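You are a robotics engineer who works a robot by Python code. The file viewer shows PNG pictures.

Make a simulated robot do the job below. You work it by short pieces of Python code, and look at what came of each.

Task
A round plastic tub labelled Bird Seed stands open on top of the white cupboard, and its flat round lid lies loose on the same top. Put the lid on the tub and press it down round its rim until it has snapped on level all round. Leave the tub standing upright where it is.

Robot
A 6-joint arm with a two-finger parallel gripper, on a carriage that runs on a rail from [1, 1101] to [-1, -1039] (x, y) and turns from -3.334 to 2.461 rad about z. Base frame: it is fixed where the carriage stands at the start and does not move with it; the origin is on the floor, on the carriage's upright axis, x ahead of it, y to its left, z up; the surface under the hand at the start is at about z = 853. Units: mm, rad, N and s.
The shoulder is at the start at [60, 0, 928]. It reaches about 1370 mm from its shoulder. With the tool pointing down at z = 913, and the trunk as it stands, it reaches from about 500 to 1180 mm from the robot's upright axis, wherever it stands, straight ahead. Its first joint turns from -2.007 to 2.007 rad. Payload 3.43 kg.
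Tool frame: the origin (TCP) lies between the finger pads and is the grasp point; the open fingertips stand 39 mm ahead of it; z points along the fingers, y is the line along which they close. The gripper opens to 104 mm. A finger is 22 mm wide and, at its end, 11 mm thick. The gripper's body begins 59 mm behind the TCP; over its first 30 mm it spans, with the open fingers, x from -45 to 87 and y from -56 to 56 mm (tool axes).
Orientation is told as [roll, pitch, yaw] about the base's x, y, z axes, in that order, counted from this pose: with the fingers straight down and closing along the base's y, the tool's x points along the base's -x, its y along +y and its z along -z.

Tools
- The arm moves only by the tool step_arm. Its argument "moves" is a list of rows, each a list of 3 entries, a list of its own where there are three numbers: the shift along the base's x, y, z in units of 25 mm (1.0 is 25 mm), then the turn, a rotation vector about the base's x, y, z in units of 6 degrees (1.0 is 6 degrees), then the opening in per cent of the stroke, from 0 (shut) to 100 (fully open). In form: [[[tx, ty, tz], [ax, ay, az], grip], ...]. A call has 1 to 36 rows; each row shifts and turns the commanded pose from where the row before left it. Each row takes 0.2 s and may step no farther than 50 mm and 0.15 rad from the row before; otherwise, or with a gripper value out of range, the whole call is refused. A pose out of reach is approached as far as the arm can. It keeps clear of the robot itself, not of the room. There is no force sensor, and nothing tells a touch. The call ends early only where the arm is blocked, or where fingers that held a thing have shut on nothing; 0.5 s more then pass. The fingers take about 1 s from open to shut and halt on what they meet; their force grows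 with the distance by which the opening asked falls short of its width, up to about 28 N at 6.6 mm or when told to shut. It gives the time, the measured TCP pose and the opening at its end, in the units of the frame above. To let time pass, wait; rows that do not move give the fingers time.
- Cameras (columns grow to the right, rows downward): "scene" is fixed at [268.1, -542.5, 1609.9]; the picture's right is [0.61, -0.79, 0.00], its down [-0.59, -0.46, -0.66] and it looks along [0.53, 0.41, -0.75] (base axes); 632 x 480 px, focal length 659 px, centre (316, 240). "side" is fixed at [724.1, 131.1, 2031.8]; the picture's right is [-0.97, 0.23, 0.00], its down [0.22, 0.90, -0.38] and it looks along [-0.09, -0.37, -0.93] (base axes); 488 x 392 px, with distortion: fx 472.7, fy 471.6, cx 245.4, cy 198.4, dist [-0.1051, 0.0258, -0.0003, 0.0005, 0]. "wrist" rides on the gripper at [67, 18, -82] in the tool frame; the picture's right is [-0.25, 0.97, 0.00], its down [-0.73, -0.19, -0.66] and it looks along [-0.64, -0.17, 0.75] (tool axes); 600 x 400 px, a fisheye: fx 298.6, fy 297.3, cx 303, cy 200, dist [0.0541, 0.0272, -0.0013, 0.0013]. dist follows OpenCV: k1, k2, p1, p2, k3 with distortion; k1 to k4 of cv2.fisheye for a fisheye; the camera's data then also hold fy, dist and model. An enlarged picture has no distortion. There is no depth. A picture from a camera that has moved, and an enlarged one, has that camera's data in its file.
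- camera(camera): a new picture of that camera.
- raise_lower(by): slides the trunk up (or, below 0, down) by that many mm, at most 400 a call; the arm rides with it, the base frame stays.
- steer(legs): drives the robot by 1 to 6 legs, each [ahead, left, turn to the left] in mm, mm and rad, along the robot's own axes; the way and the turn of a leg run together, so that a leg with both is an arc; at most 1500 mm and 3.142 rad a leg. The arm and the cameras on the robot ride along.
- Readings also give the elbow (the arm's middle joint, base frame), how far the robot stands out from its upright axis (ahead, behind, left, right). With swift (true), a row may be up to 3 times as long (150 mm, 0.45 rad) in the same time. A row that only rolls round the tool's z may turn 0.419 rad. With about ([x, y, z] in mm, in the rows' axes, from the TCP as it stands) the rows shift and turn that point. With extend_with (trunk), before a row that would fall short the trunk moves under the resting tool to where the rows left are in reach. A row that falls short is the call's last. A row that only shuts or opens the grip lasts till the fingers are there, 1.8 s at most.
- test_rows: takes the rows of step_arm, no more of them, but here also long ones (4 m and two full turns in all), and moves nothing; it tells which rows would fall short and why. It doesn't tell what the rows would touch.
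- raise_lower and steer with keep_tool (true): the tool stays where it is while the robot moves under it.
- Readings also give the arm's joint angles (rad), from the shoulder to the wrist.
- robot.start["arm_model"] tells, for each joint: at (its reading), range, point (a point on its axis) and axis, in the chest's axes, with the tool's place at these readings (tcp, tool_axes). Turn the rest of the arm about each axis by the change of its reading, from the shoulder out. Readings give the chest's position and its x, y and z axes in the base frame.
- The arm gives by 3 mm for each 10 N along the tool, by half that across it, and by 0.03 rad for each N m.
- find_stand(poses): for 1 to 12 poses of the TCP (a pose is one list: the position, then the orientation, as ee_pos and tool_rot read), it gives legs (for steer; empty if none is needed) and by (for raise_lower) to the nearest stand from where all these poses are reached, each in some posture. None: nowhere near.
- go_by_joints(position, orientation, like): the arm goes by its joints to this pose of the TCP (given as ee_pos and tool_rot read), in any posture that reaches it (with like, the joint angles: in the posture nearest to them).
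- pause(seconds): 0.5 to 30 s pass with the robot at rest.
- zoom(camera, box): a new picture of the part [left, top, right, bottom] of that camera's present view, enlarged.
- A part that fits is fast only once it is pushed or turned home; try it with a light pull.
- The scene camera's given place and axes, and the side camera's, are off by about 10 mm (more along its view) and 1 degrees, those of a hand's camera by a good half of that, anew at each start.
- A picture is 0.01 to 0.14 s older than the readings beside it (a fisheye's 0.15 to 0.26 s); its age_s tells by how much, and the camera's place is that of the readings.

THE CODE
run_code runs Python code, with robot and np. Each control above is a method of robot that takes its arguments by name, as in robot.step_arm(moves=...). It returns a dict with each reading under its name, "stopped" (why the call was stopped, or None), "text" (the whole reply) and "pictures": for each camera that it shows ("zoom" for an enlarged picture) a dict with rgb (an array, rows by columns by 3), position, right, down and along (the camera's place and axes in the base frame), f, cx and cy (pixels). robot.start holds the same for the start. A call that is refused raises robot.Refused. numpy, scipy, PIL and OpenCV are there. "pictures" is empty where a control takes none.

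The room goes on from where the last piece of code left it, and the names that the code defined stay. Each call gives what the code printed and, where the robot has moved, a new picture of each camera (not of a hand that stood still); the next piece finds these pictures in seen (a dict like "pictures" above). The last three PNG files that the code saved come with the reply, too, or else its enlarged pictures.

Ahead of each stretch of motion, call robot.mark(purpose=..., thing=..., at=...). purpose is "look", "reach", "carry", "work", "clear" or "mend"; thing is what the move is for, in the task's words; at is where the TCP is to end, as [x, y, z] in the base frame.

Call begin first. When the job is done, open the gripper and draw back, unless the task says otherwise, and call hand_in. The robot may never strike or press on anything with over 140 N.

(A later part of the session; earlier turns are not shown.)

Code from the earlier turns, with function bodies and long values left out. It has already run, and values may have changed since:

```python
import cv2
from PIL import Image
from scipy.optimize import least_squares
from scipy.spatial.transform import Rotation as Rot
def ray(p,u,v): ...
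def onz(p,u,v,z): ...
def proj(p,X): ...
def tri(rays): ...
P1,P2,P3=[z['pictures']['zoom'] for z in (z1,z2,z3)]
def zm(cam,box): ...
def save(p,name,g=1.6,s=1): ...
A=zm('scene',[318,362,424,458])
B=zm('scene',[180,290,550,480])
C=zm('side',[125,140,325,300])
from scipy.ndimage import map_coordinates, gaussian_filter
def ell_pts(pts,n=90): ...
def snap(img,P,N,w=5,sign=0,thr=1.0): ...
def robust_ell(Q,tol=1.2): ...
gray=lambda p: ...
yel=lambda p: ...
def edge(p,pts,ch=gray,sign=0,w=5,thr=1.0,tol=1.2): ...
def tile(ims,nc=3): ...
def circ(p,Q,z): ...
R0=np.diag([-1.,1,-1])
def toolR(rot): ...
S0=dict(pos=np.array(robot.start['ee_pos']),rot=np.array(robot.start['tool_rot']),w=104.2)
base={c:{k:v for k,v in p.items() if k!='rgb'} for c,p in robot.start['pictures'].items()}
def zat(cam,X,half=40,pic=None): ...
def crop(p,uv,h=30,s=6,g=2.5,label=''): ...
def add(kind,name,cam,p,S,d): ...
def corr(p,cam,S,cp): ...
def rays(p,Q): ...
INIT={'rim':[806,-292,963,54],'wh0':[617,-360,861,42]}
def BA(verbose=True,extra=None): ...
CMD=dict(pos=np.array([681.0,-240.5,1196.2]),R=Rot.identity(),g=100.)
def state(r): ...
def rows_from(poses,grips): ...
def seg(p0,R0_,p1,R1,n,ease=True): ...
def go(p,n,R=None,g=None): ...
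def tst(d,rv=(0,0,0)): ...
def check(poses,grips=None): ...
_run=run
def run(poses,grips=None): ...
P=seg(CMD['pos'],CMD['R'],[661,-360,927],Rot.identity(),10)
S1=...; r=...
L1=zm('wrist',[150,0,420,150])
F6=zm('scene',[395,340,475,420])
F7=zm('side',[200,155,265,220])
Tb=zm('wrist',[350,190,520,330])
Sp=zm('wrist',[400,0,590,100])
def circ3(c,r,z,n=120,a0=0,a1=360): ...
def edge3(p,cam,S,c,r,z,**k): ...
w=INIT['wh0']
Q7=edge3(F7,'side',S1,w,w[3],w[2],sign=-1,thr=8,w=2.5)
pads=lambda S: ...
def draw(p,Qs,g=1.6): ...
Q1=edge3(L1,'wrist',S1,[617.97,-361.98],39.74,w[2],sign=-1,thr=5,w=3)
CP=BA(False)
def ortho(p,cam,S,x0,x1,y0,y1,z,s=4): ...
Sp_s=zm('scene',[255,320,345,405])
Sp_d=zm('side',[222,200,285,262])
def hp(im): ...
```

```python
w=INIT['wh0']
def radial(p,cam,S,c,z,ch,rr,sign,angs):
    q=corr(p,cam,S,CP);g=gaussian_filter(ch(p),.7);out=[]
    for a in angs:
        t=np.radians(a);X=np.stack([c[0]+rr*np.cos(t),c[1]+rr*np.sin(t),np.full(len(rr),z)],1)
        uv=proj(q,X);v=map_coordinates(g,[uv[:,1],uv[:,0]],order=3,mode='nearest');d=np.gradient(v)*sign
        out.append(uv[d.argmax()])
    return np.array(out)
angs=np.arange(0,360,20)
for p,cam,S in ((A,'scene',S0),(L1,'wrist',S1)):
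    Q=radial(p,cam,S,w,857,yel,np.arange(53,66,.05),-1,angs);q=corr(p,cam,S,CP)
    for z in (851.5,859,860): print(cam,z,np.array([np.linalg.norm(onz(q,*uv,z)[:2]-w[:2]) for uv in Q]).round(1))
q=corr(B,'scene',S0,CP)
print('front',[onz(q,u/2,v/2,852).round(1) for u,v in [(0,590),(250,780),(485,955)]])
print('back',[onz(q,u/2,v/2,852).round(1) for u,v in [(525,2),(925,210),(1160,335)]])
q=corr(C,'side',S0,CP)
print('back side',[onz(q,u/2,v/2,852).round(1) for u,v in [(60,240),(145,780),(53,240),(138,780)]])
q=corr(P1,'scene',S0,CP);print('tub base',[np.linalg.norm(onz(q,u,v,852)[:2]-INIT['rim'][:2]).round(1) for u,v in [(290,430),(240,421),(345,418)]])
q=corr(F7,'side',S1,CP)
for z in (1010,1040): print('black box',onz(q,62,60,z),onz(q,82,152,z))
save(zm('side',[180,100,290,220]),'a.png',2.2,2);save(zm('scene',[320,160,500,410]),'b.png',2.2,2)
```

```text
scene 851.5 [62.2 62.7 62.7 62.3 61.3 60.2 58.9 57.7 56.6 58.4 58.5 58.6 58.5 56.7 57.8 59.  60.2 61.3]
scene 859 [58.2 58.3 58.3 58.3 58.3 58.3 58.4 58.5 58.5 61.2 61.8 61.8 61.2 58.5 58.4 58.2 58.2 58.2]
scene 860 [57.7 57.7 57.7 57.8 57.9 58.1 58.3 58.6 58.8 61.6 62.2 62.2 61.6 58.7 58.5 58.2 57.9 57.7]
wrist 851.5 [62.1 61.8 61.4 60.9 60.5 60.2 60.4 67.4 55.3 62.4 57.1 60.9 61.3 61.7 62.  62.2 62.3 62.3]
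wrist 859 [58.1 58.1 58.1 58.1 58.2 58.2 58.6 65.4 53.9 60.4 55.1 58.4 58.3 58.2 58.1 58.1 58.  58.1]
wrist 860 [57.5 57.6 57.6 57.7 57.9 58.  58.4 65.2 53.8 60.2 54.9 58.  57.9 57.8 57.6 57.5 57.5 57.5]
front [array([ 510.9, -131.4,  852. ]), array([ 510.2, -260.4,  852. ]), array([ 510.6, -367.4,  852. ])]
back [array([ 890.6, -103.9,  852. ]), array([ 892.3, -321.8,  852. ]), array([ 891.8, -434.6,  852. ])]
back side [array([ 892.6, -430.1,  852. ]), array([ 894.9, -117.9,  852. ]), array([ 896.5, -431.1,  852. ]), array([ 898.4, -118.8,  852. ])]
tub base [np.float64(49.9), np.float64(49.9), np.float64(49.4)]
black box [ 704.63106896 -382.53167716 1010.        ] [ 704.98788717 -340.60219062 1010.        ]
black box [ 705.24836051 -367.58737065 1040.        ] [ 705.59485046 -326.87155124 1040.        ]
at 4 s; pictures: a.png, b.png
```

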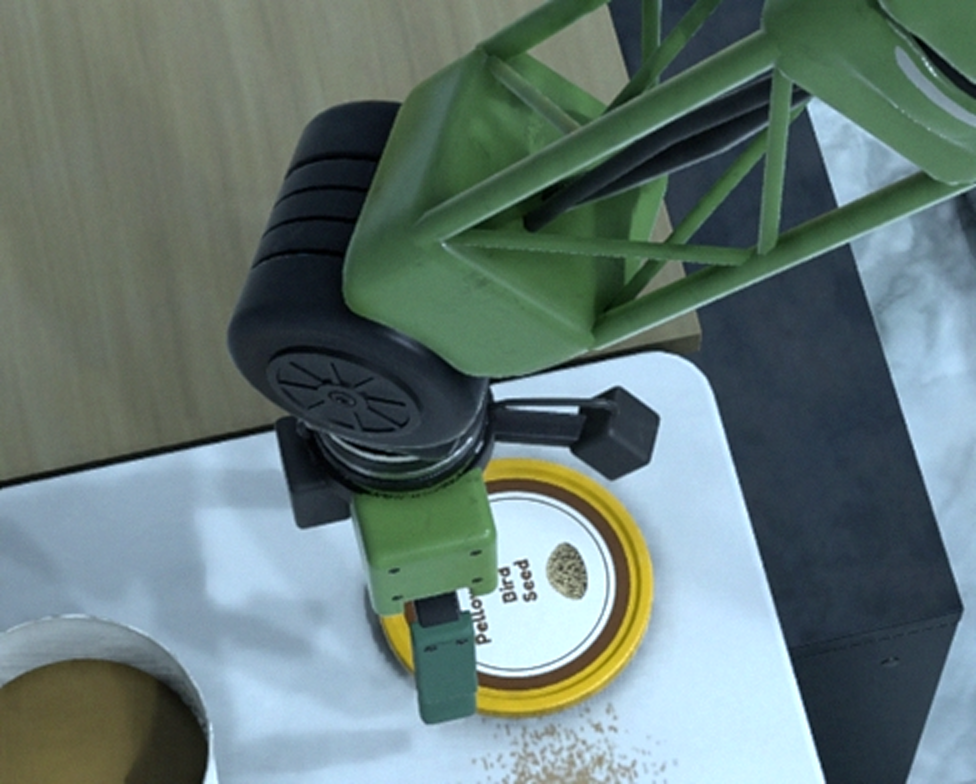

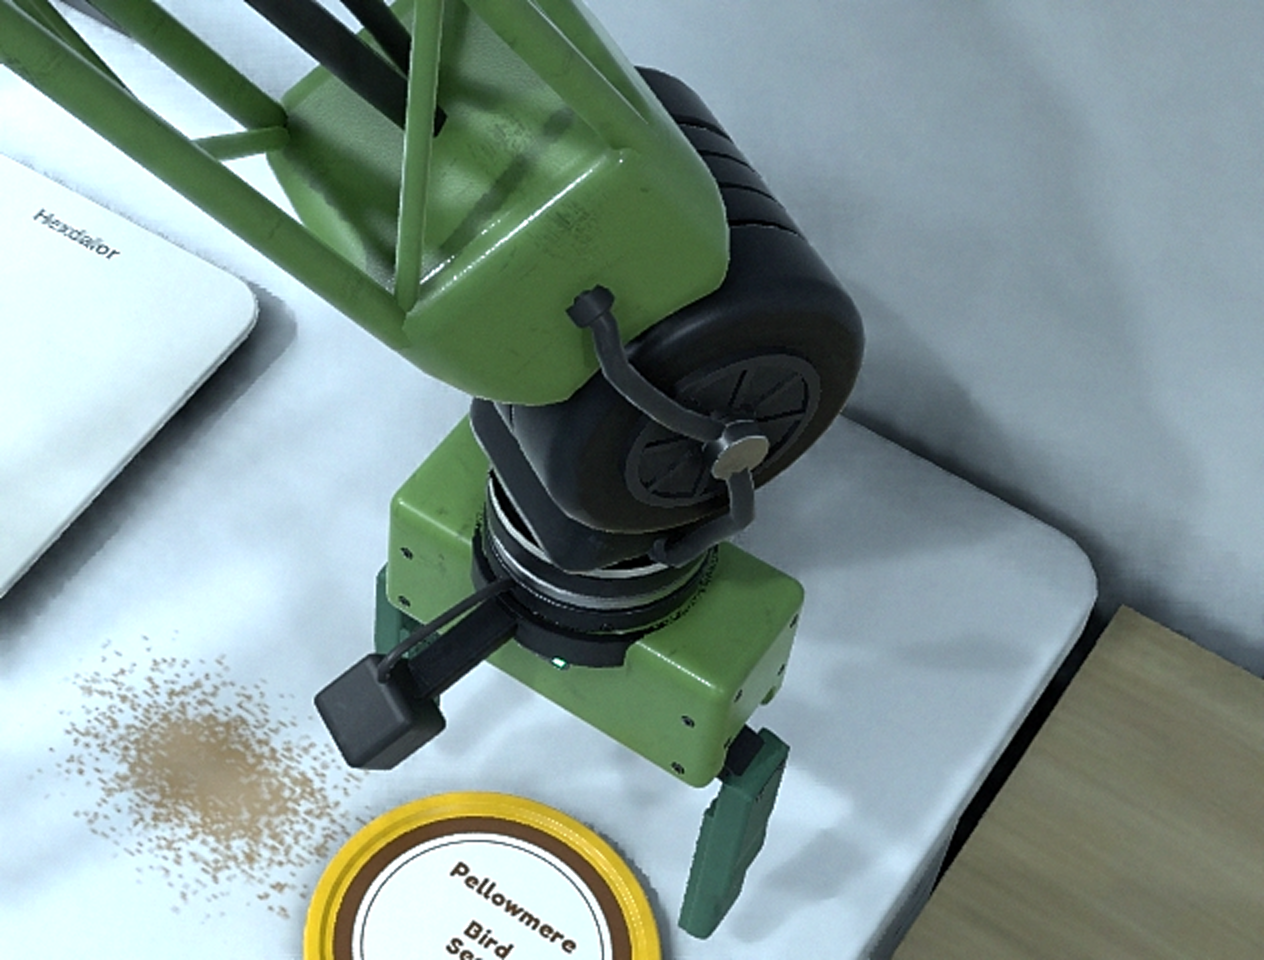

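```python
CMD['pos']=S1['pos'].copy();CMD['R']=Rot.from_euler('xyz',[0.003,-0.001,0.003])
I=Rot.identity()
robot.mark(purpose='reach',thing='lid',at=[653,-362.7,893.3])
P=seg(CMD['pos'],CMD['R'],[661,-362.7,894.5],I,4)+[(np.array([x,-362.7,893.3]),I) for x in (658,655,653)]
r=run(P);S2=state(r)
def lidfit(cam,S,box,guess,w=6,show=None,tilt=False):
    p=zm(cam,box);q=corr(p,cam,S,CP);R_=INIT['wh0'][3]
    g=np.array(guess,float)
    for ww in (w,3):
        Q=edge(p,proj(q,circ3(g,R_,g[2])),sign=-1,thr=5,w=ww)
        def f(a):
            D=rays(q,Q);t=(a[2]-q['position'][2])/D[:,2];X=q['position']+D*t[:,None]
            return np.r_[np.linalg.norm(X[:,:2]-a[:2],axis=1)-R_,(a[2]-guess[2])*(.01 if cam=='wrist' else 100)]
        s=least_squares(f,g,loss='soft_l1',f_scale=.3);g=s.x
    print(cam,'lid',g.round(2),'n',len(Q),'sd',np.std(s.fun).round(2),'in tool',(toolR(S['rot']).T@(g-S['pos'])).round(2))
    return p,Q,g
pw,Qw,g=lidfit('wrist',S2,[130,0,450,200],[616.5,-362.7,858.6],w=7)
ps,Qs,g=lidfit('scene',S2,[315,350,445,460],[616.5,-362.7,858.6],w=7)
pd,Qd,g=lidfit('side',S2,[200,155,265,220],[616.5,-362.7,858.6],w=4)
Image.fromarray(tile([draw(pw,[Qw],2),draw(ps,[Qs],2),draw(pd,[Qd],1.6)])).save('a.png')
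```

```text
t 6.1 pos [652.8, -361.9, 894.6] cmd [ 653.  -362.7  893.3] rot [0.004, -0.001, -0.005] w 104.2 stopped None
['joint angles: [0.243, 0.576, 0.0, 2.033, 0.009, 0.532, -0.531]', "joints allow a turn about the tool's z of: [3.491, -2.443]"]
wrist lid [ 614.58 -361.99  860.25] n 90 sd 0.03 in tool [38.26 -0.42 34.31]
scene lid [ 614.38 -362.81  858.6 ] n 90 sd 0.04 in tool [38.45 -1.24 35.96]
side lid [ 614.53 -362.91  858.6 ] n 56 sd 0.16 in tool [38.3  -1.34 35.96]
at 6 s; pictures: scene, wrist, side, a.png
```

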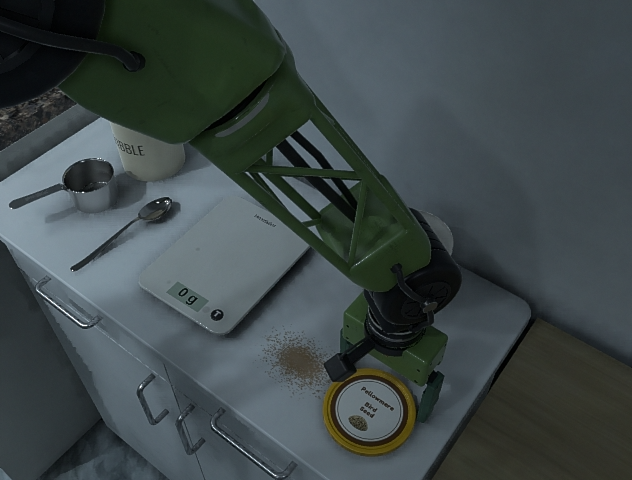

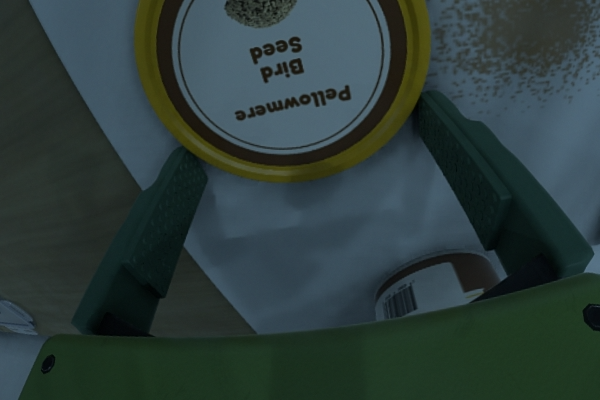

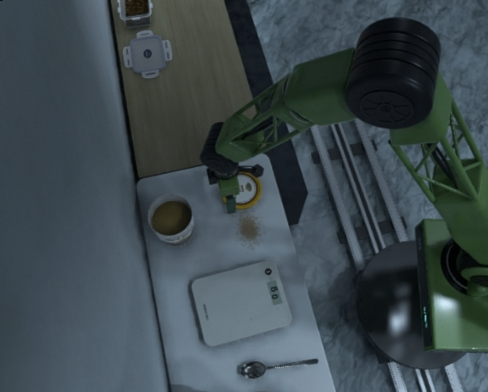

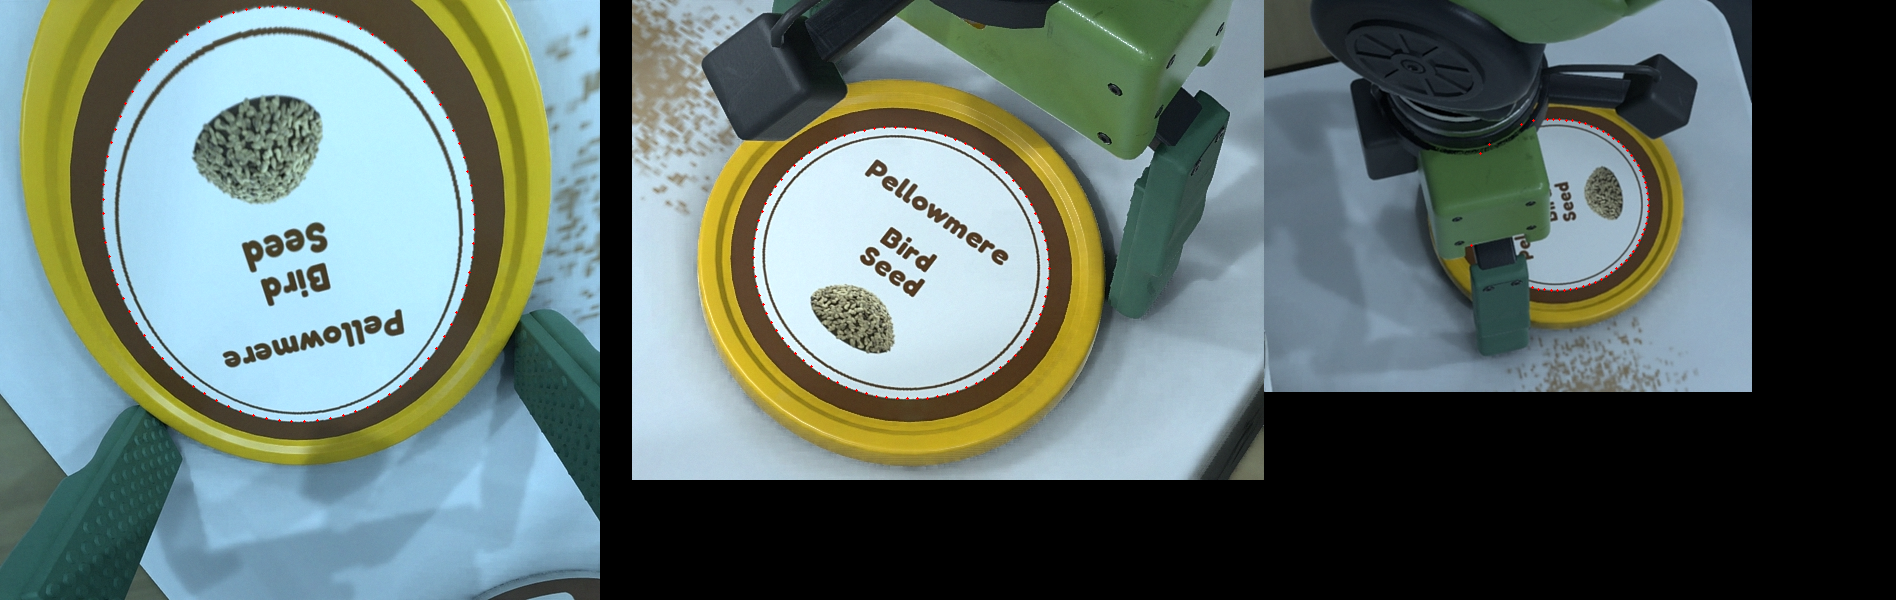

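```python
robot.mark(purpose='reach',thing='lid',at=[652.7,-362.7,892.5])
p=np.array([652.7,-362.7,892.5])
r=run([(p,I),(p,I)],[100,95.5]);S3=state(r)
pw,Qw,g=lidfit('wrist',S3,[130,0,450,200],S3['pos']+toolR(S3['rot'])@np.array([39,-.4,33.7]),w=12)
ps,Qs,g=lidfit('scene',S3,[315,350,445,460],[613,-362.7,858.6],w=9)
Image.fromarray(tile([draw(pw,[Qw],2),draw(ps,[Qs],2)],2)).save('a.png')
```

```text
t 6.7 pos [652.6, -361.8, 894.5] cmd [ 652.7 -362.7  892.5] rot [-0.001, 0.0, -0.004] w 98.8 stopped None
['joint angles: [0.241, 0.576, 0.0, 2.032, -0.002, 0.536, -0.52]', "joints allow a turn about the tool's z of: [3.491, -2.443]"]
wrist lid [ 613.44 -362.44  858.46] n 51 sd 0.5 in tool [39.16 -0.77 36.04]
scene lid [ 610.44 -362.85  858.6 ] n 90 sd 0.03 in tool [42.16 -1.18 35.9 ]
at 7 s; pictures: scene, wrist, side, a.png
```

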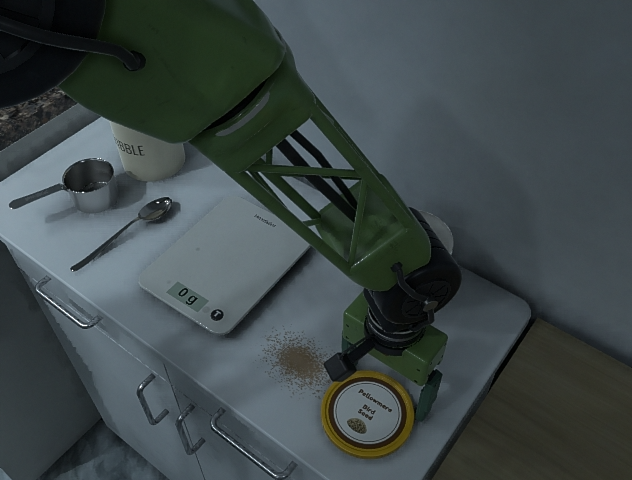

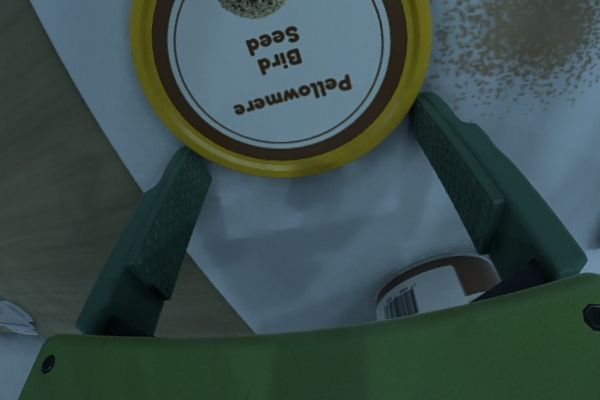

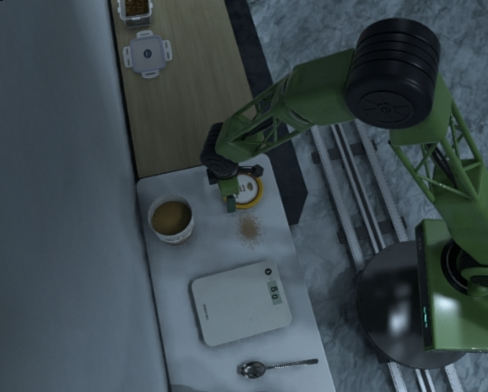

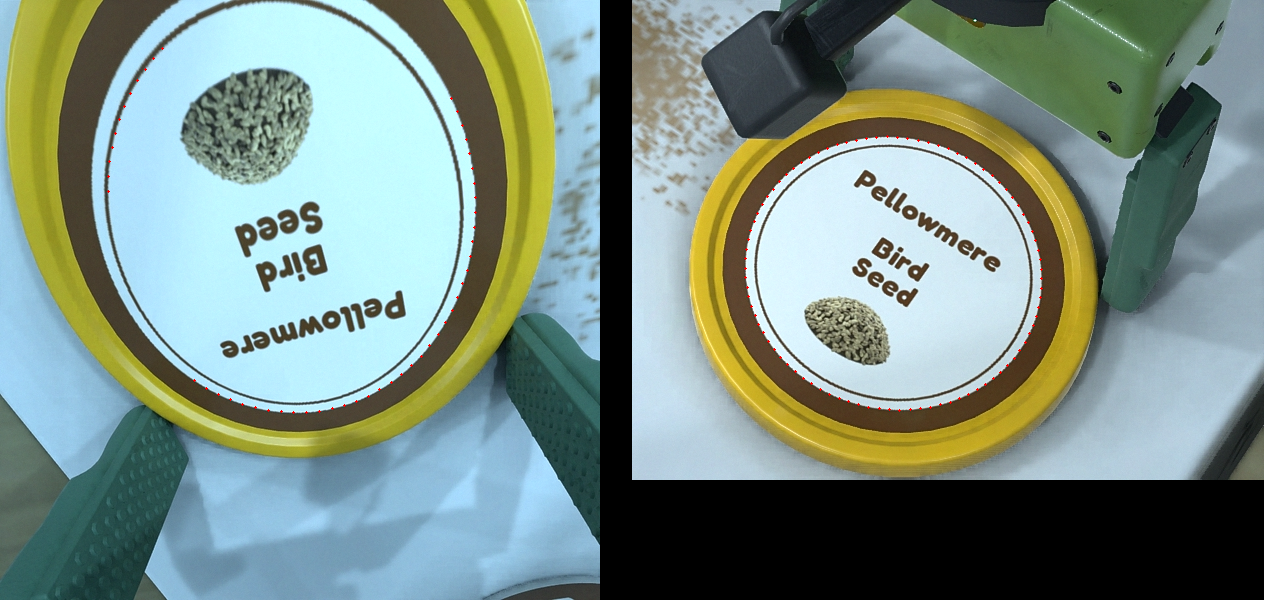

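```python
Fa=zm('wrist',[385,65,475,155]);Fb=zm('wrist',[155,120,245,210])
def tipuv(p,S,sx,sy,z,cam='wrist'): return proj(corr(p,cam,S,CP),S['pos']+toolR(S['rot'])@np.array([10.9*sx,(S['w']/2+1.28)*sy,z]))[0]
Image.fromarray(tile([crop(p,tipuv(p,S3,sx,sy,39),h=40,s=5) for p,sy in((Fa,1),(Fb,-1)) for sx in(1,-1)],4)).save('a.png')
for z in (39,41,43): print(z,[tipuv(p,S3,sx,sy,z).round(1) for p,sy in((Fa,1),(Fb,-1)) for sx in(1,-1)])
def Rh(yaw,pitch=0,side=-1):
    f=np.array([np.cos(yaw)*np.cos(pitch),np.sin(yaw)*np.cos(pitch),-np.sin(pitch)]);x=side*np.array([-np.sin(yaw),np.cos(yaw),0])
    return Rot.from_matrix(np.stack([x,np.cross(f,x),f],1)@R0.T),f
AM=robot.start['arm_model']
def fk(q,y=0,h=0,cz=927.2):
    T=np.eye(4);pts=[]
    for i in range(7):
        pts.append((T@np.r_[AM['point'][i],1])[:3])
        if i==2: continue
        M=np.eye(4);M[:3,:3]=Rot.from_rotvec(np.array(AM['axis'][i])*(q[i]-AM['at'][i])).as_matrix();M[:3,3]=AM['point'][i]-M[:3,:3]@AM['point'][i];T=T@M
    Rz=Rot.from_euler('z',h).as_matrix();o=np.array([0,y,cz])
    return o+Rz@(T@np.r_[AM['tcp'],1])[:3],Rz@T[:3,:3]@np.array(AM['tool_axes']).T,[o+Rz@p for p in pts]
def ik(p,R,q0,y,h,cz=927.2):
    Rt=R.as_matrix()@R0
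    def f(a):
        X,M,_=fk(np.insert(a,2,0),y,h,cz);return np.r_[X-p,300*Rot.from_matrix(M@Rt.T).as_rotvec()]
    s=least_squares(f,np.delete(q0,2));return np.insert(s.x,2,0),np.abs(s.fun).max()
print(fk(r['joint angles'],0,-0.2846)[0])
for yaw in np.radians([-20,-30]):
    R,f=Rh(yaw);e=R.as_euler('xyz')
    ps=[np.array([536,-363,858])-f*(55+52+50),np.array([536,-363,858])-f*(55+52),np.array([808,-293,965])-f*(55+52)]
    print(yaw,e,robot.find_stand(poses=[[*p,*e] for p in ps]+[[808,-293,1000,0,0,0]])['text'])
    for y,h in ((300,-0.9),(380,-0.95)):
        for p in ps:
            q,er=ik(p,R,[0,.5,0,2.2,0,-1.4,-1.5],y,h);print(y,q.round(2),round(er,2),fk(q,y,h)[2][3].round())
        q,er=ik(np.array([808,-293,1040]),I,[0,.7,0,1.2,0,1,0],y,h);print(y,q.round(2),round(er,2))
Eg=zm('scene',[190,380,460,480]);save(Eg,'b.png',1.8,2)
```

```text
39 [array([189.3, 227.5]), array([186.7, 474.5]), array([299.7, 170.9]), array([421.1, 389.7])]
41 [array([181.5, 218.4]), array([179.7, 463.6]), array([306.8, 158.3]), array([426.3, 376.1])]
43 [array([173.9, 209.6]), array([172.9, 452.9]), array([313.7, 146. ]), array([431.5, 362.7])]
[ 652.70969948 -362.34641976  893.65883365]
-0.3490658503988659 [-1.57079633  0.          1.22173048] legs: None
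by: None
300 [ 0.37  0.91  0.    2.47 -0.94 -1.71 -1.76] 0.0 [ 205. -294. 1316.]
300 [ 0.3   0.9   0.    2.4  -0.86 -1.67 -1.69] 0.0 [ 244. -278. 1320.]
300 [-0.15  0.74  0.    2.19 -0.41 -1.38 -1.49] 0.0 [ 403.  -87. 1405.]
300 [-0.28  0.75  0.    1.24 -0.    1.15 -0.62] 0.0
380 [ 0.36  0.9   0.    2.3  -0.96 -1.61 -1.62] 0.0 [ 182. -219. 1320.]
380 [ 0.29  0.9   0.    2.24 -0.89 -1.57 -1.57] 0.0 [ 219. -209. 1318.]
380 [-0.12  0.77  0.    2.06 -0.5  -1.3  -1.43] 0.0 [ 382.  -48. 1390.]
380 [-0.27  0.83  0.    1.06 -0.    1.25 -0.68] 0.0
-0.5235987755982988 [-1.57079633  0.          1.04719755] legs: None
by: None
300 [ 0.28  0.92  0.    2.57 -0.69 -1.84 -1.79] 0.0 [ 257. -282. 1306.]
300 [ 0.22  0.91  0.    2.48 -0.61 -1.77 -1.71] 0.0 [ 287. -262. 1316.]
300 [-0.24  0.73  0.    2.23 -0.14 -1.39 -1.54] 0.0 [ 428.  -53. 1409.]
300 [-0.28  0.75  0.    1.24 -0.    1.15 -0.62] 0.0
380 [ 0.28  0.9   0.    2.41 -0.71 -1.7  -1.68] 0.0 [ 224. -206. 1319.]
380 [ 0.23  0.9   0.    2.32 -0.65 -1.64 -1.62] 0.0 [ 254. -194. 1320.]
380 [-0.2   0.76  0.    2.11 -0.24 -1.3  -1.51] 0.0 [ 406.  -17. 1395.]
380 [-0.27  0.83  0.    1.06 -0.    1.25 -0.68] 0.0
at 7 s; pictures: scene, wrist, side, a.png, b.png
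```

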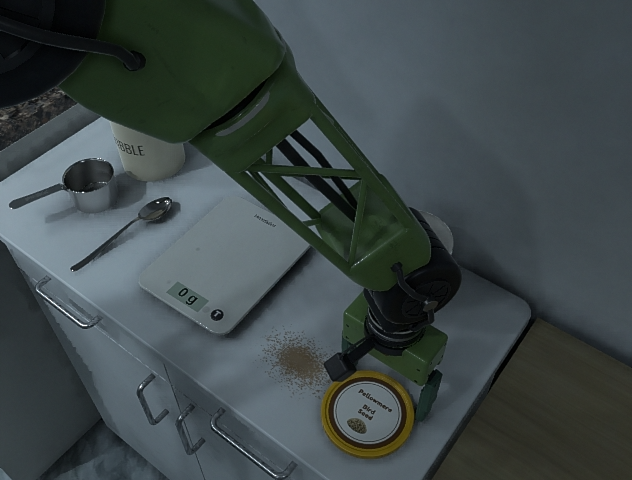

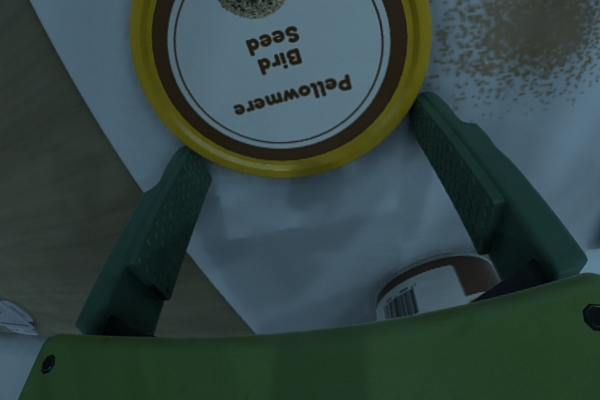

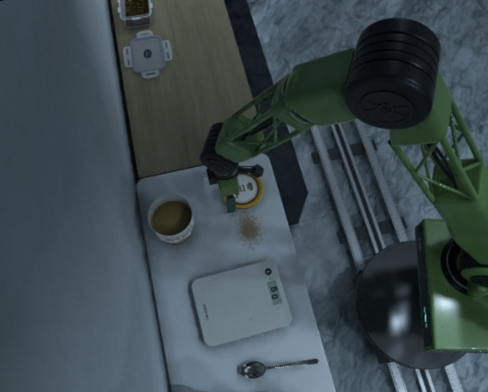

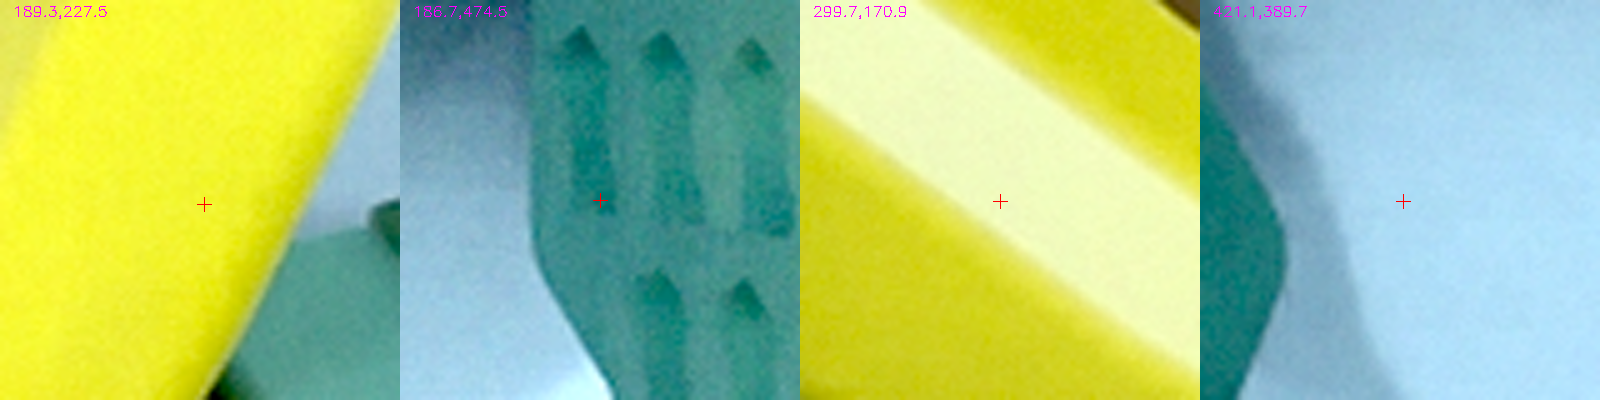

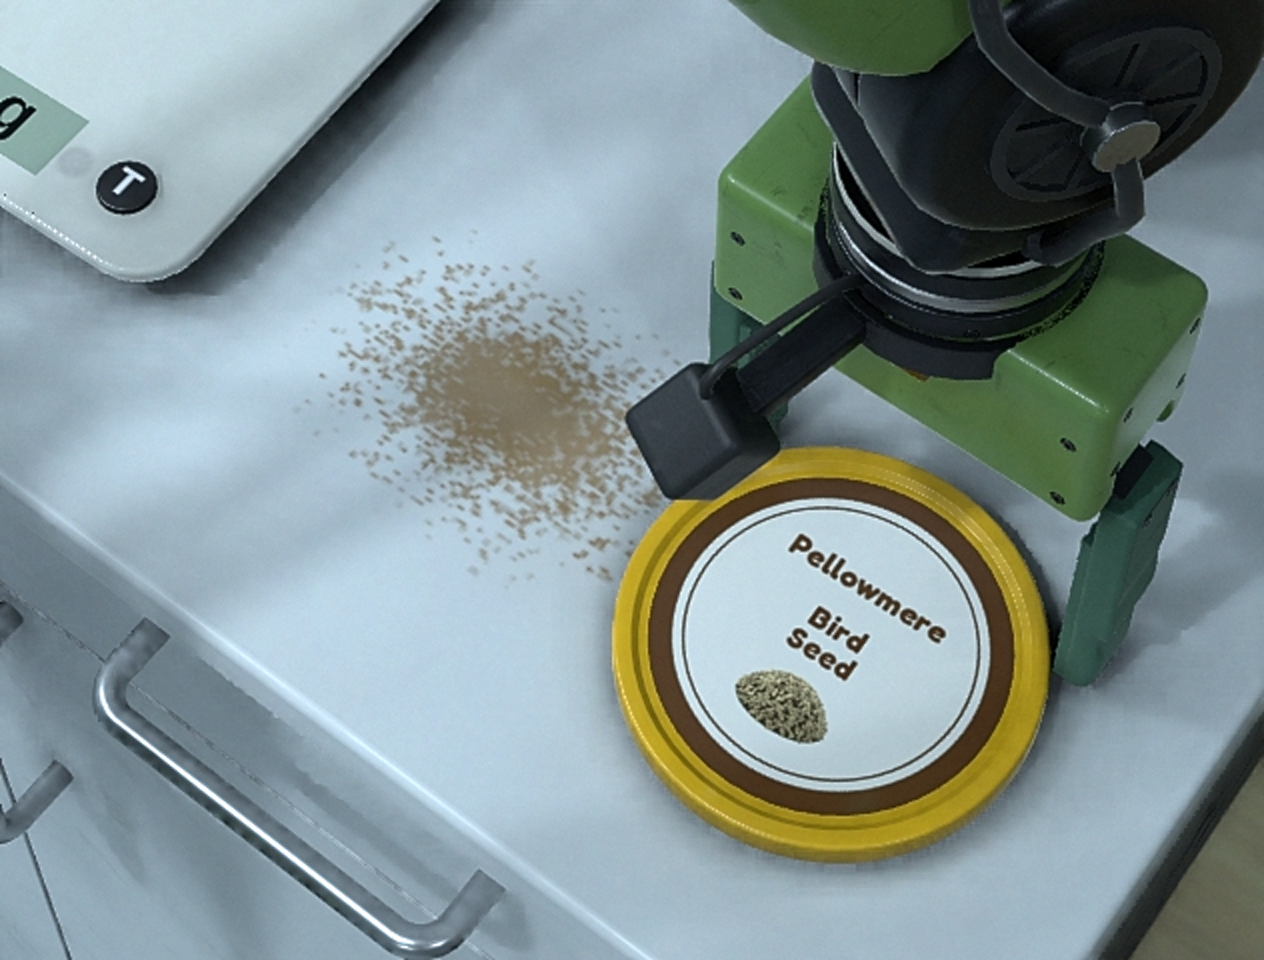

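```python
b=base['wrist'];Rt0=toolR(S0['rot'])
CamR=Rt0.T@np.stack([b['right'],b['down'],b['along']],1);CamT=Rt0.T@(b['position']-S0['pos']);print(CamT)
def Sof(p,w):
    M=np.stack([p['right'],p['down'],p['along']],1)@np.linalg.inv(CamR);M=Rot.from_matrix(M).as_matrix()
    return dict(pos=p['position']-M@CamT,rot=Rot.from_matrix(M@R0.T).as_euler('xyz'),w=w)
print(Sof(L1,104.2),S1);print(Sof(pw,98.8),S3);print(Sof(Fa,98.8))
S3b=Sof(Fa,98.8)
for z in (39,41,43): print(z,[tipuv(p,S3b,-1,sy,z).round(1) for p,sy in((Fa,1),(Fb,-1))])
for yaw in np.radians([0,-20,-35]):
    R,f=Rh(yaw);e=R.as_euler('xyz')
    ps=[np.array([536,-363,858])-f*(55+52+30),np.array([536,-363,858])-f*(55+52),np.array([808,-293,965])-f*(55+52)]
    ps=[[*map(float,p),*map(float,e)] for p in ps]
    print(round(yaw,2),[robot.find_stand(poses=x)['text'].replace('\n',' ') for x in (ps[:2],ps[2:],ps)])
```

```text
[ 67.2337327   17.14911548 -83.58446641]
{'pos': array([ 660.00896562, -362.53619592,  927.07391254]), 'rot': array([ 0.00200023, -0.00285828,  0.00215878]), 'w': 104.2} {'pos': array([ 661.1, -361.1,  927.2]), 'rot': array([ 0.004, -0.001,  0.004]), 'w': 104.2}
{'pos': array([ 652.70215687, -363.29425872,  894.42342582]), 'rot': array([-0.00023977, -0.00005619, -0.00781745]), 'w': 98.8} {'pos': array([ 652.6, -361.8,  894.5]), 'rot': array([-0.001,  0.   , -0.004]), 'w': 98.8}
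{'pos': array([ 652.70215687, -363.29425872,  894.42342582]), 'rot': array([-0.00023977, -0.00005619, -0.00781745]), 'w': 98.8}
39 [array([168.7, 481.3]), array([405. , 391.7])]
41 [array([161.9, 470.3]), array([410.4, 378. ])]
43 [array([155.3, 459.6]), array([415.7, 364.7])]
0.0 ['legs: [[-30.0, 103.2, 0.0], [0.0, 0.0, 0.262]] by: 0.0', 'legs: [] by: 0.0', 'legs: None by: None']
-0.35 ['legs: None by: None', 'legs: [] by: 0.0', 'legs: None by: None']
-0.61 ['legs: None by: None', 'legs: [] by: 0.0', 'legs: None by: None']
at 7 s; pictures: scene, wrist, side
```

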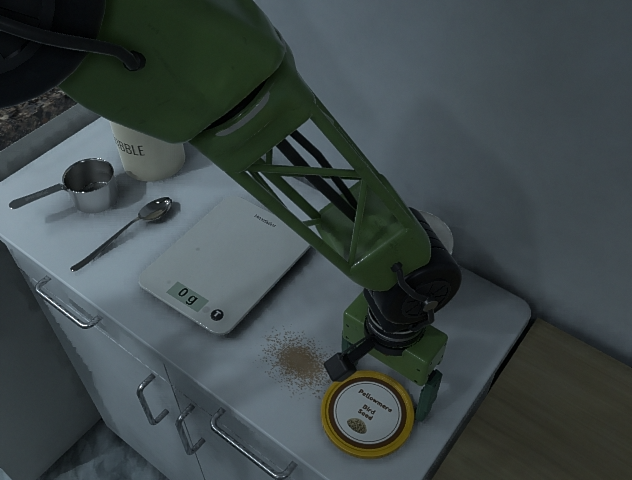

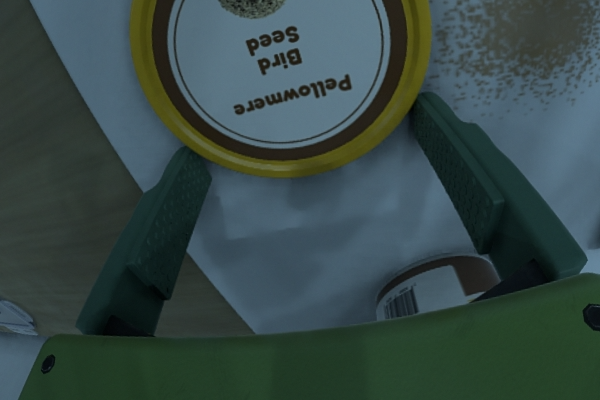

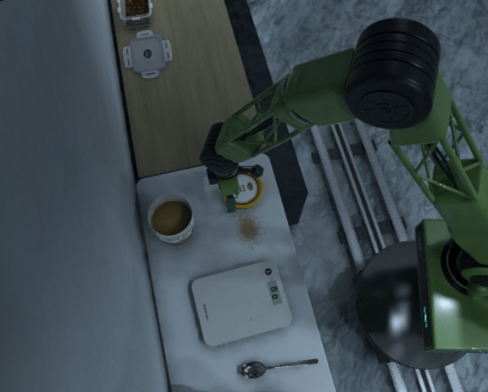

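```python
S1n=Sof(L1,104.2);S1.update(S1n)
CP=BA(False)
H0=-0.2846
def equiv(p,R,y,h):
    Rz=Rot.from_euler('z',H0-h);return Rz.apply(np.array(p)-[0,y,0]),Rz*R
def ok(p,R,y,h):
    p2,R2=equiv(p,R,y,h);return robot.find_stand(poses=[[*map(float,p2),*map(float,R2.as_euler('xyz'))]])['text'].replace('\n',' ')
for yaw,y,h in ((-25,380,-0.93),(-30,340,-0.88)):
    R,f=Rh(np.radians(yaw))
    ps=[(np.array([536,-363,858])-f*(55+39+40),R),(np.array([536,-363,858])-f*(55+39),R),(np.array([560,-363,990])-f*(55+39),R),(np.array([808,-293,965])-f*(55+39),R),(np.array([808,-293,1040]),I),(np.array([808,-293,975]),I)]
    for p,Rr in ps:
        q,er=ik(p,Rr,[0,.5,0,2.2,0,-1.4,-1.5] if Rr is R else [0,.7,0,1.2,0,1,0],y,h);print(yaw,y,p.round(),q.round(2),ok(p,Rr,y,h))
```

```text
scene [ 4.9 -9.6 11.1  6.4 11.9 -3.7] [1.4 1.6 1.2 1.5 1.5 2.2]
side [ 2.1  2.8 14.4  5.   4.2 -0.2] [3.  2.2 2.1 1.8 2.6 2.2]
wrist [-3.6 -1.6  2.6  1.6  6.  -7.8] [0.3 0.3 0.7 1.6 1.8 2. ]
pad [10.85  1.08 39.02]
rim [ 808.65 -293.6   958.39   54.44] [0.47 0.4  0.74 0.11]
wh0 [ 618.61 -362.78  857.99   42.37] [0.41 0.32 0.76 0.07]
d1 [608.45 -32.9  869.95] [0.84 0.65 1.05]
d2 [610.67 -93.14 869.59] [0.74 0.57 1.03]
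d3 [586.8  -94.1  869.68] [0.76 0.59 1.04]
d4 [584.64 -33.56 870.01] [0.86 0.67 1.07]
o [775.95 -71.36 867.79] [0.84 0.64 1.08]
H [774.03 -39.6  870.11] [0.88 0.66 1.06]
pose err [-0.08  0.   -0.14  0.3   0.41  0.26]
pose err [ 0.07  0.    0.12  0.01 -0.31 -0.39]
-25 380 [ 415. -306.  858.] [ 0.32  0.9   0.    2.32 -0.81 -1.63 -1.63] legs: [] by: 0.0
-25 380 [ 451. -323.  858.] [ 0.27  0.9   0.    2.26 -0.76 -1.59 -1.59] legs: [] by: 0.0
-25 380 [ 475. -323.  990.] [ 0.23  0.69  0.    2.24 -0.74 -1.42 -1.43] legs: [] by: 0.0
-25 380 [ 723. -253.  965.] [-0.14  0.77  0.    2.06 -0.37 -1.28 -1.46] legs: [] by: 0.0
-25 380 [ 808 -293 1040] [-0.25  0.83  0.    1.06 -0.    1.25 -0.68] legs: [] by: 200.0
-25 380 [ 808 -293  975] [-0.25  0.87  0.    1.13 -0.    1.14 -0.68] legs: [] by: 200.0
-30 340 [ 420. -296.  858.] [ 0.3   0.9   0.    2.45 -0.67 -1.74 -1.7 ] legs: [] by: 0.0
-30 340 [ 455. -316.  858.] [ 0.26  0.9   0.    2.38 -0.62 -1.68 -1.65] legs: [] by: 0.0
-30 340 [ 479. -316.  990.] [ 0.22  0.67  0.    2.36 -0.58 -1.47 -1.51] legs: [] by: 0.0
-30 340 [ 727. -246.  965.] [-0.17  0.75  0.    2.14 -0.19 -1.33 -1.52] legs: [] by: 0.0
-30 340 [ 808 -293 1040] [-0.23  0.79  0.    1.16 -0.    1.2  -0.65] legs: [] by: 200.0
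-30 340 [ 808 -293  975] [-0.23  0.83  0.    1.23 -0.    1.09 -0.65] legs: [] by: 200.0
at 7 s; pictures: scene, wrist, side
```

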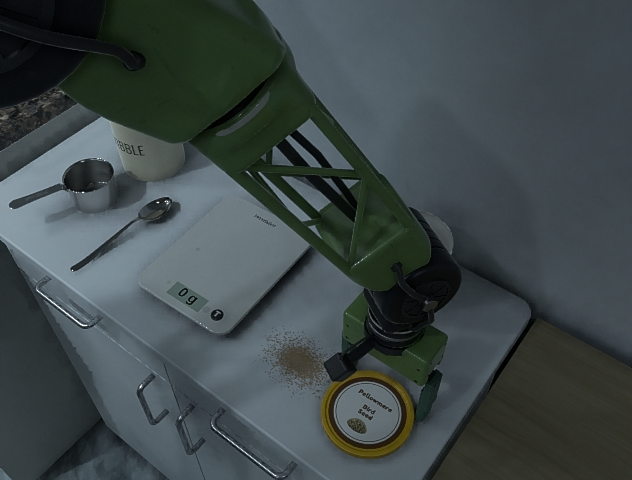

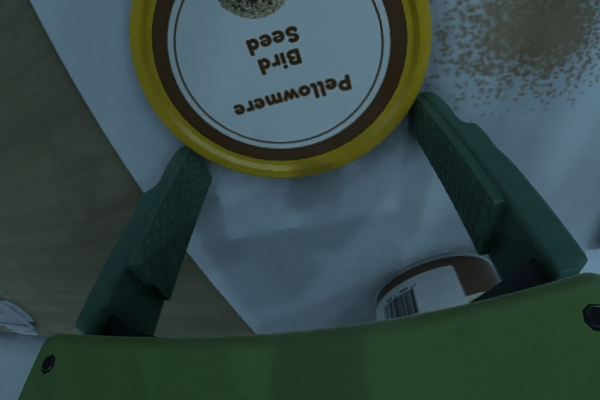

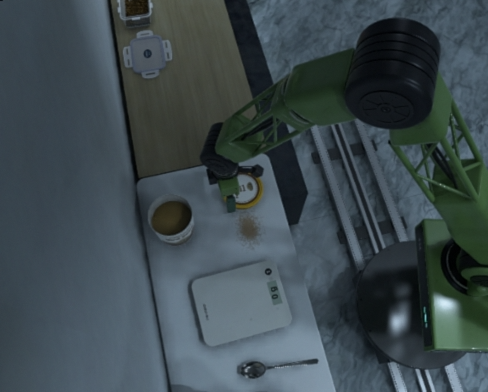

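```python
for z in (1040,975):
    p2,R2=equiv([808,-293,z],I,380,-0.93)
    print(p2.round(),robot.test_rows(moves=rows_from([(p2,R2)],[95.5]))['text'])
q=corr(Eg,'scene',S3b,CP)
for x in (520,530):
    o,d=ray(q,487/2,880/2);print('handle post',o+d*(x-o[0])/d[0])
print('edge',[onz(q,u/2,v/2,852).round(1) for u,v in [(0,478),(0,492),(640,950),(622,955)]])
robot.mark(purpose='work',thing='lid',at=[578.5,-362.7,893])
r=go([578.5,-362.7,893.0],8)
S4=Sof(zm('wrist',[130,0,450,200]),r['grip_width'])
ps,Qs,g=lidfit('side',S4,[235,145,305,215],[536.3,-362.7,858.0],w=5)
pw,Qw,g=lidfit('wrist',S4,[130,0,450,200],S4['pos']+toolR(S4['rot'])@np.array([42.3,.5,35.5]),w=6)
Image.fromarray(tile([draw(pw,[Qw],2),draw(ps,[Qs],2)],2)).save('a.png')
```

```text
[1050.  -52. 1040.] every row is in reach
[1050.  -52.  975.] every row is in reach
handle post [ 520.         -315.51310607  803.95014909]
handle post [ 530.         -305.93728926  770.87532867]
edge [array([ 513.3, -147.8,  852. ]), array([ 510.2, -150.9,  852. ]), array([ 514.6, -371.4,  852. ]), array([ 510.9, -368.6,  852. ])]
t 8.6 pos [580.4, -361.5, 895.0] cmd [ 578.5 -362.7  893. ] rot [-0.001, -0.002, -0.004] w 98.8 stopped None
['joint angles: [0.298, 0.522, 0.0, 2.171, 0.0, 0.45, -0.579]', "joints allow a turn about the tool's z of: [3.491, -2.443]"]
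side lid [ 536.93 -362.19  858.  ] n 54 sd 0.11 in tool [42.14 -0.09 35.48]
wrist lid [ 536.64 -362.05  856.7 ] n 48 sd 0.49 in tool [42.43  0.06 36.79]
at 9 s; pictures: scene, wrist, side, a.png
```

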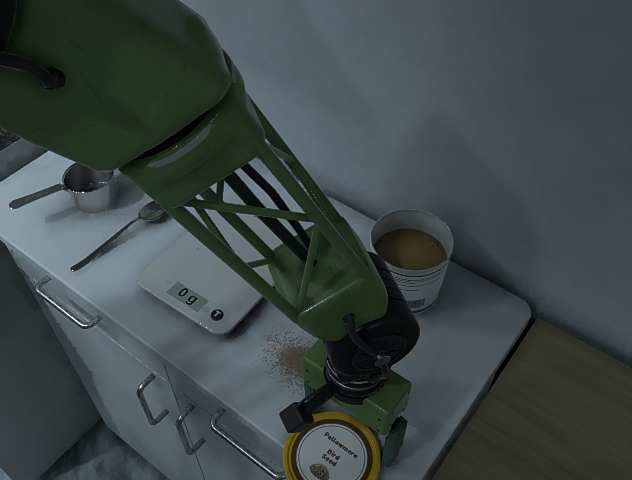

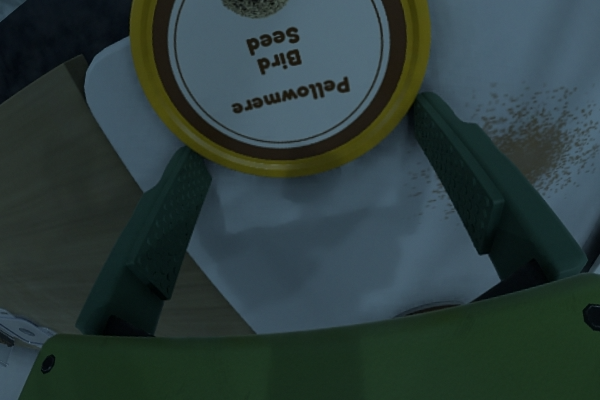

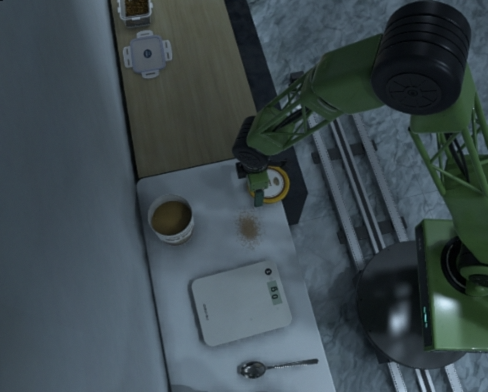

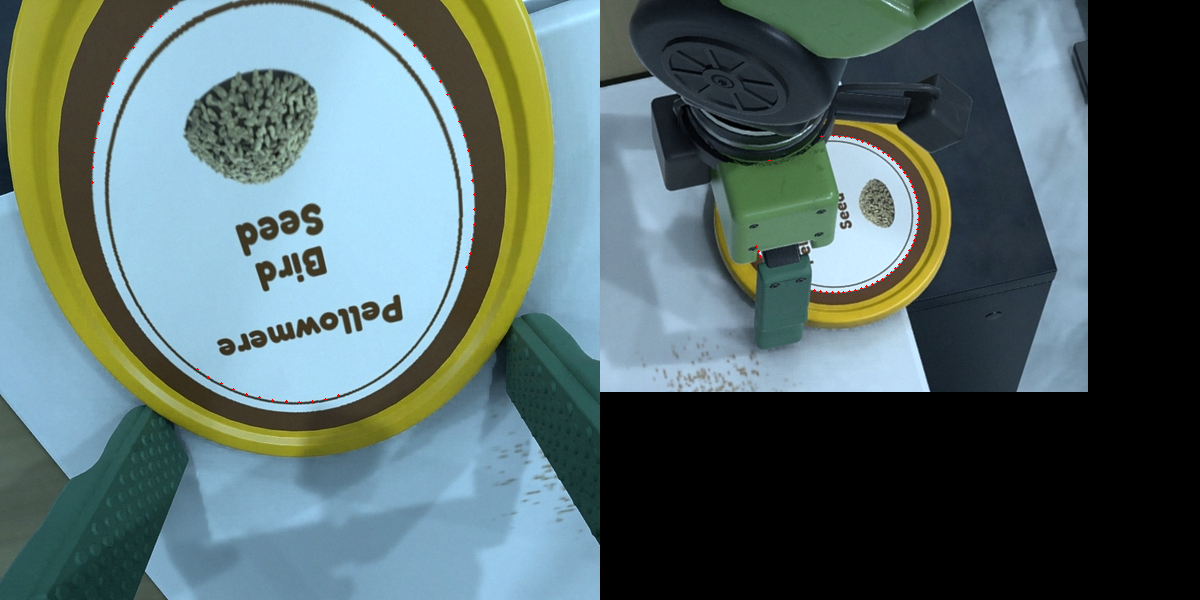

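```python
q=corr(C,'side',S0,CP)
foot=onz(q,843/2,408/2,0);o,d=ray(q,890/2,260/2);t=((foot-o)[:2]@d[:2])/(d[:2]@d[:2]);top=o+d*t;print('dark box corner',foot.round(),top.round())
assert top[2]<720
robot.mark(purpose='reach',thing='lid',at=[415,-305,858])
P=[(np.array(p,float),I) for p in [(581,-362.7,894),(584,-362.7,902),(584,-362.7,925),(583,-362.7,957),(582,-362.7,981),(582,-362.7,990)]]
r=run(P,[95.5,95.5,95.5,70,45,30])
r=robot.steer(legs=[[-221,317,-0.645]]);print(r['text'])
```

```text
dark box corner [ 317. -490.    0.] [ 319. -491.  362.]
t 10.2 pos [582.1, -363.8, 989.7] cmd [ 582.  -362.7  990. ] rot [-0.001, -0.002, -0.003] w 30.7 stopped None
['joint angles: [0.298, 0.405, 0.0, 2.089, 0.0, 0.646, -0.578]', "joints allow a turn about the tool's z of: [3.491, -2.443]"]
t: 12.7
ee_pos: [254.6, -254.9, 990.0]
tool_rot: [-0.002, 0.0, -0.641]
grip_width: 30.7
joint angles: [0.298, 0.405, 0.0, 2.089, 0.0, 0.644, -0.579]
elbow: [144.7, 41.4, 1547.1]
trunk travel left (down, up): [-543.0, 447.0]
robot x, y, heading: [-3.2, 382.2, -0.923]
stands out: [1396.0, 834.0, 681.0, 1110.0]
chest position: [-0.6, 383.9, 928.9]
chest axes: [[0.6054, -0.7959, 0.0], [0.7959, 0.6054, 0.0], [0.0, 0.0, 1.0]]
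at 13 s; pictures: scene, wrist, side
```

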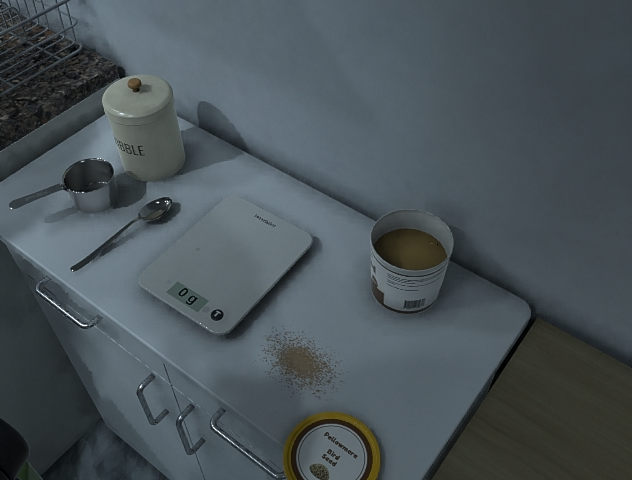

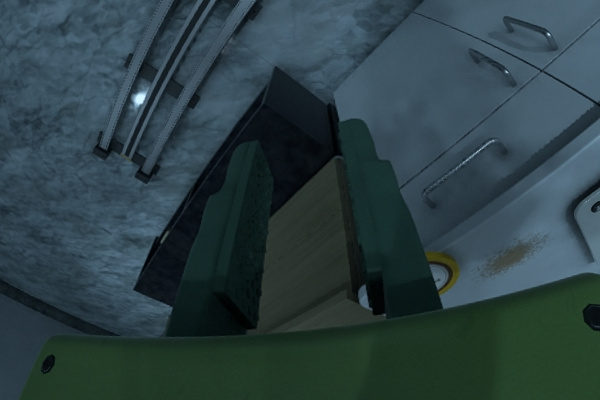

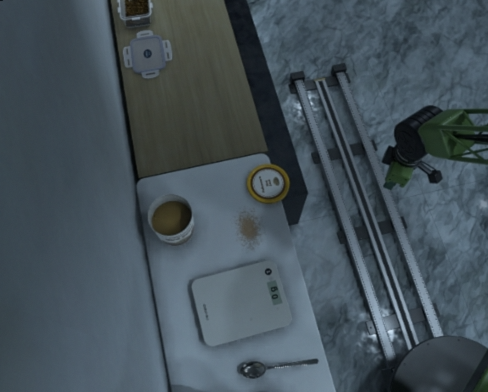

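```python
YC,HC=383.0,-0.9215
Fc=zm('wrist',[215,100,395,230]);S5=Sof(Fc,30.7)
ps,Qs,gs=lidfit('scene',S5,[275,395,395,480],[536.9,-362.3,858.0],w=5)
pd,Qd,gd=lidfit('side',S5,[235,150,305,215],[536.9,-362.3,858.0],w=4)
mk=[np.array([tipuv(Fc,S5,sx,sy,z) for z in (39,44,49,54,59)]) for sx in(1,-1) for sy in (1,-1)]
print([m.round(1).tolist() for m in mk])
Image.fromarray(cv2.resize(draw(Fc,mk,3),None,fx=2,fy=2,interpolation=cv2.INTER_CUBIC)).save('a.png')
Image.fromarray(tile([draw(ps,[Qs],2),draw(pd,[Qd],2)],2)).save('b.png')
```

```text
scene lid [ 536.65 -362.03  858.  ] n 64 sd 0.03 in tool [-289.8    85.26  131.95]
side lid [ 536.83 -362.13  858.  ] n 90 sd 0.02 in tool [-290.     85.28  131.95]
[[[398.1, 118.8], [395.0, 103.8], [392.1, 89.6], [389.3, 76.2], [386.7, 63.6]], [[159.8, 175.3], [163.6, 159.2], [167.2, 144.1], [170.6, 129.7], [173.8, 116.1]], [[423.5, 257.9], [420.1, 240.6], [416.8, 224.2], [413.6, 208.6], [410.7, 193.8]], [[207.2, 303.8], [209.4, 285.9], [211.5, 269.0], [213.6, 252.8], [215.5, 237.5]]]
at 13 s; pictures: a.png, b.png
```

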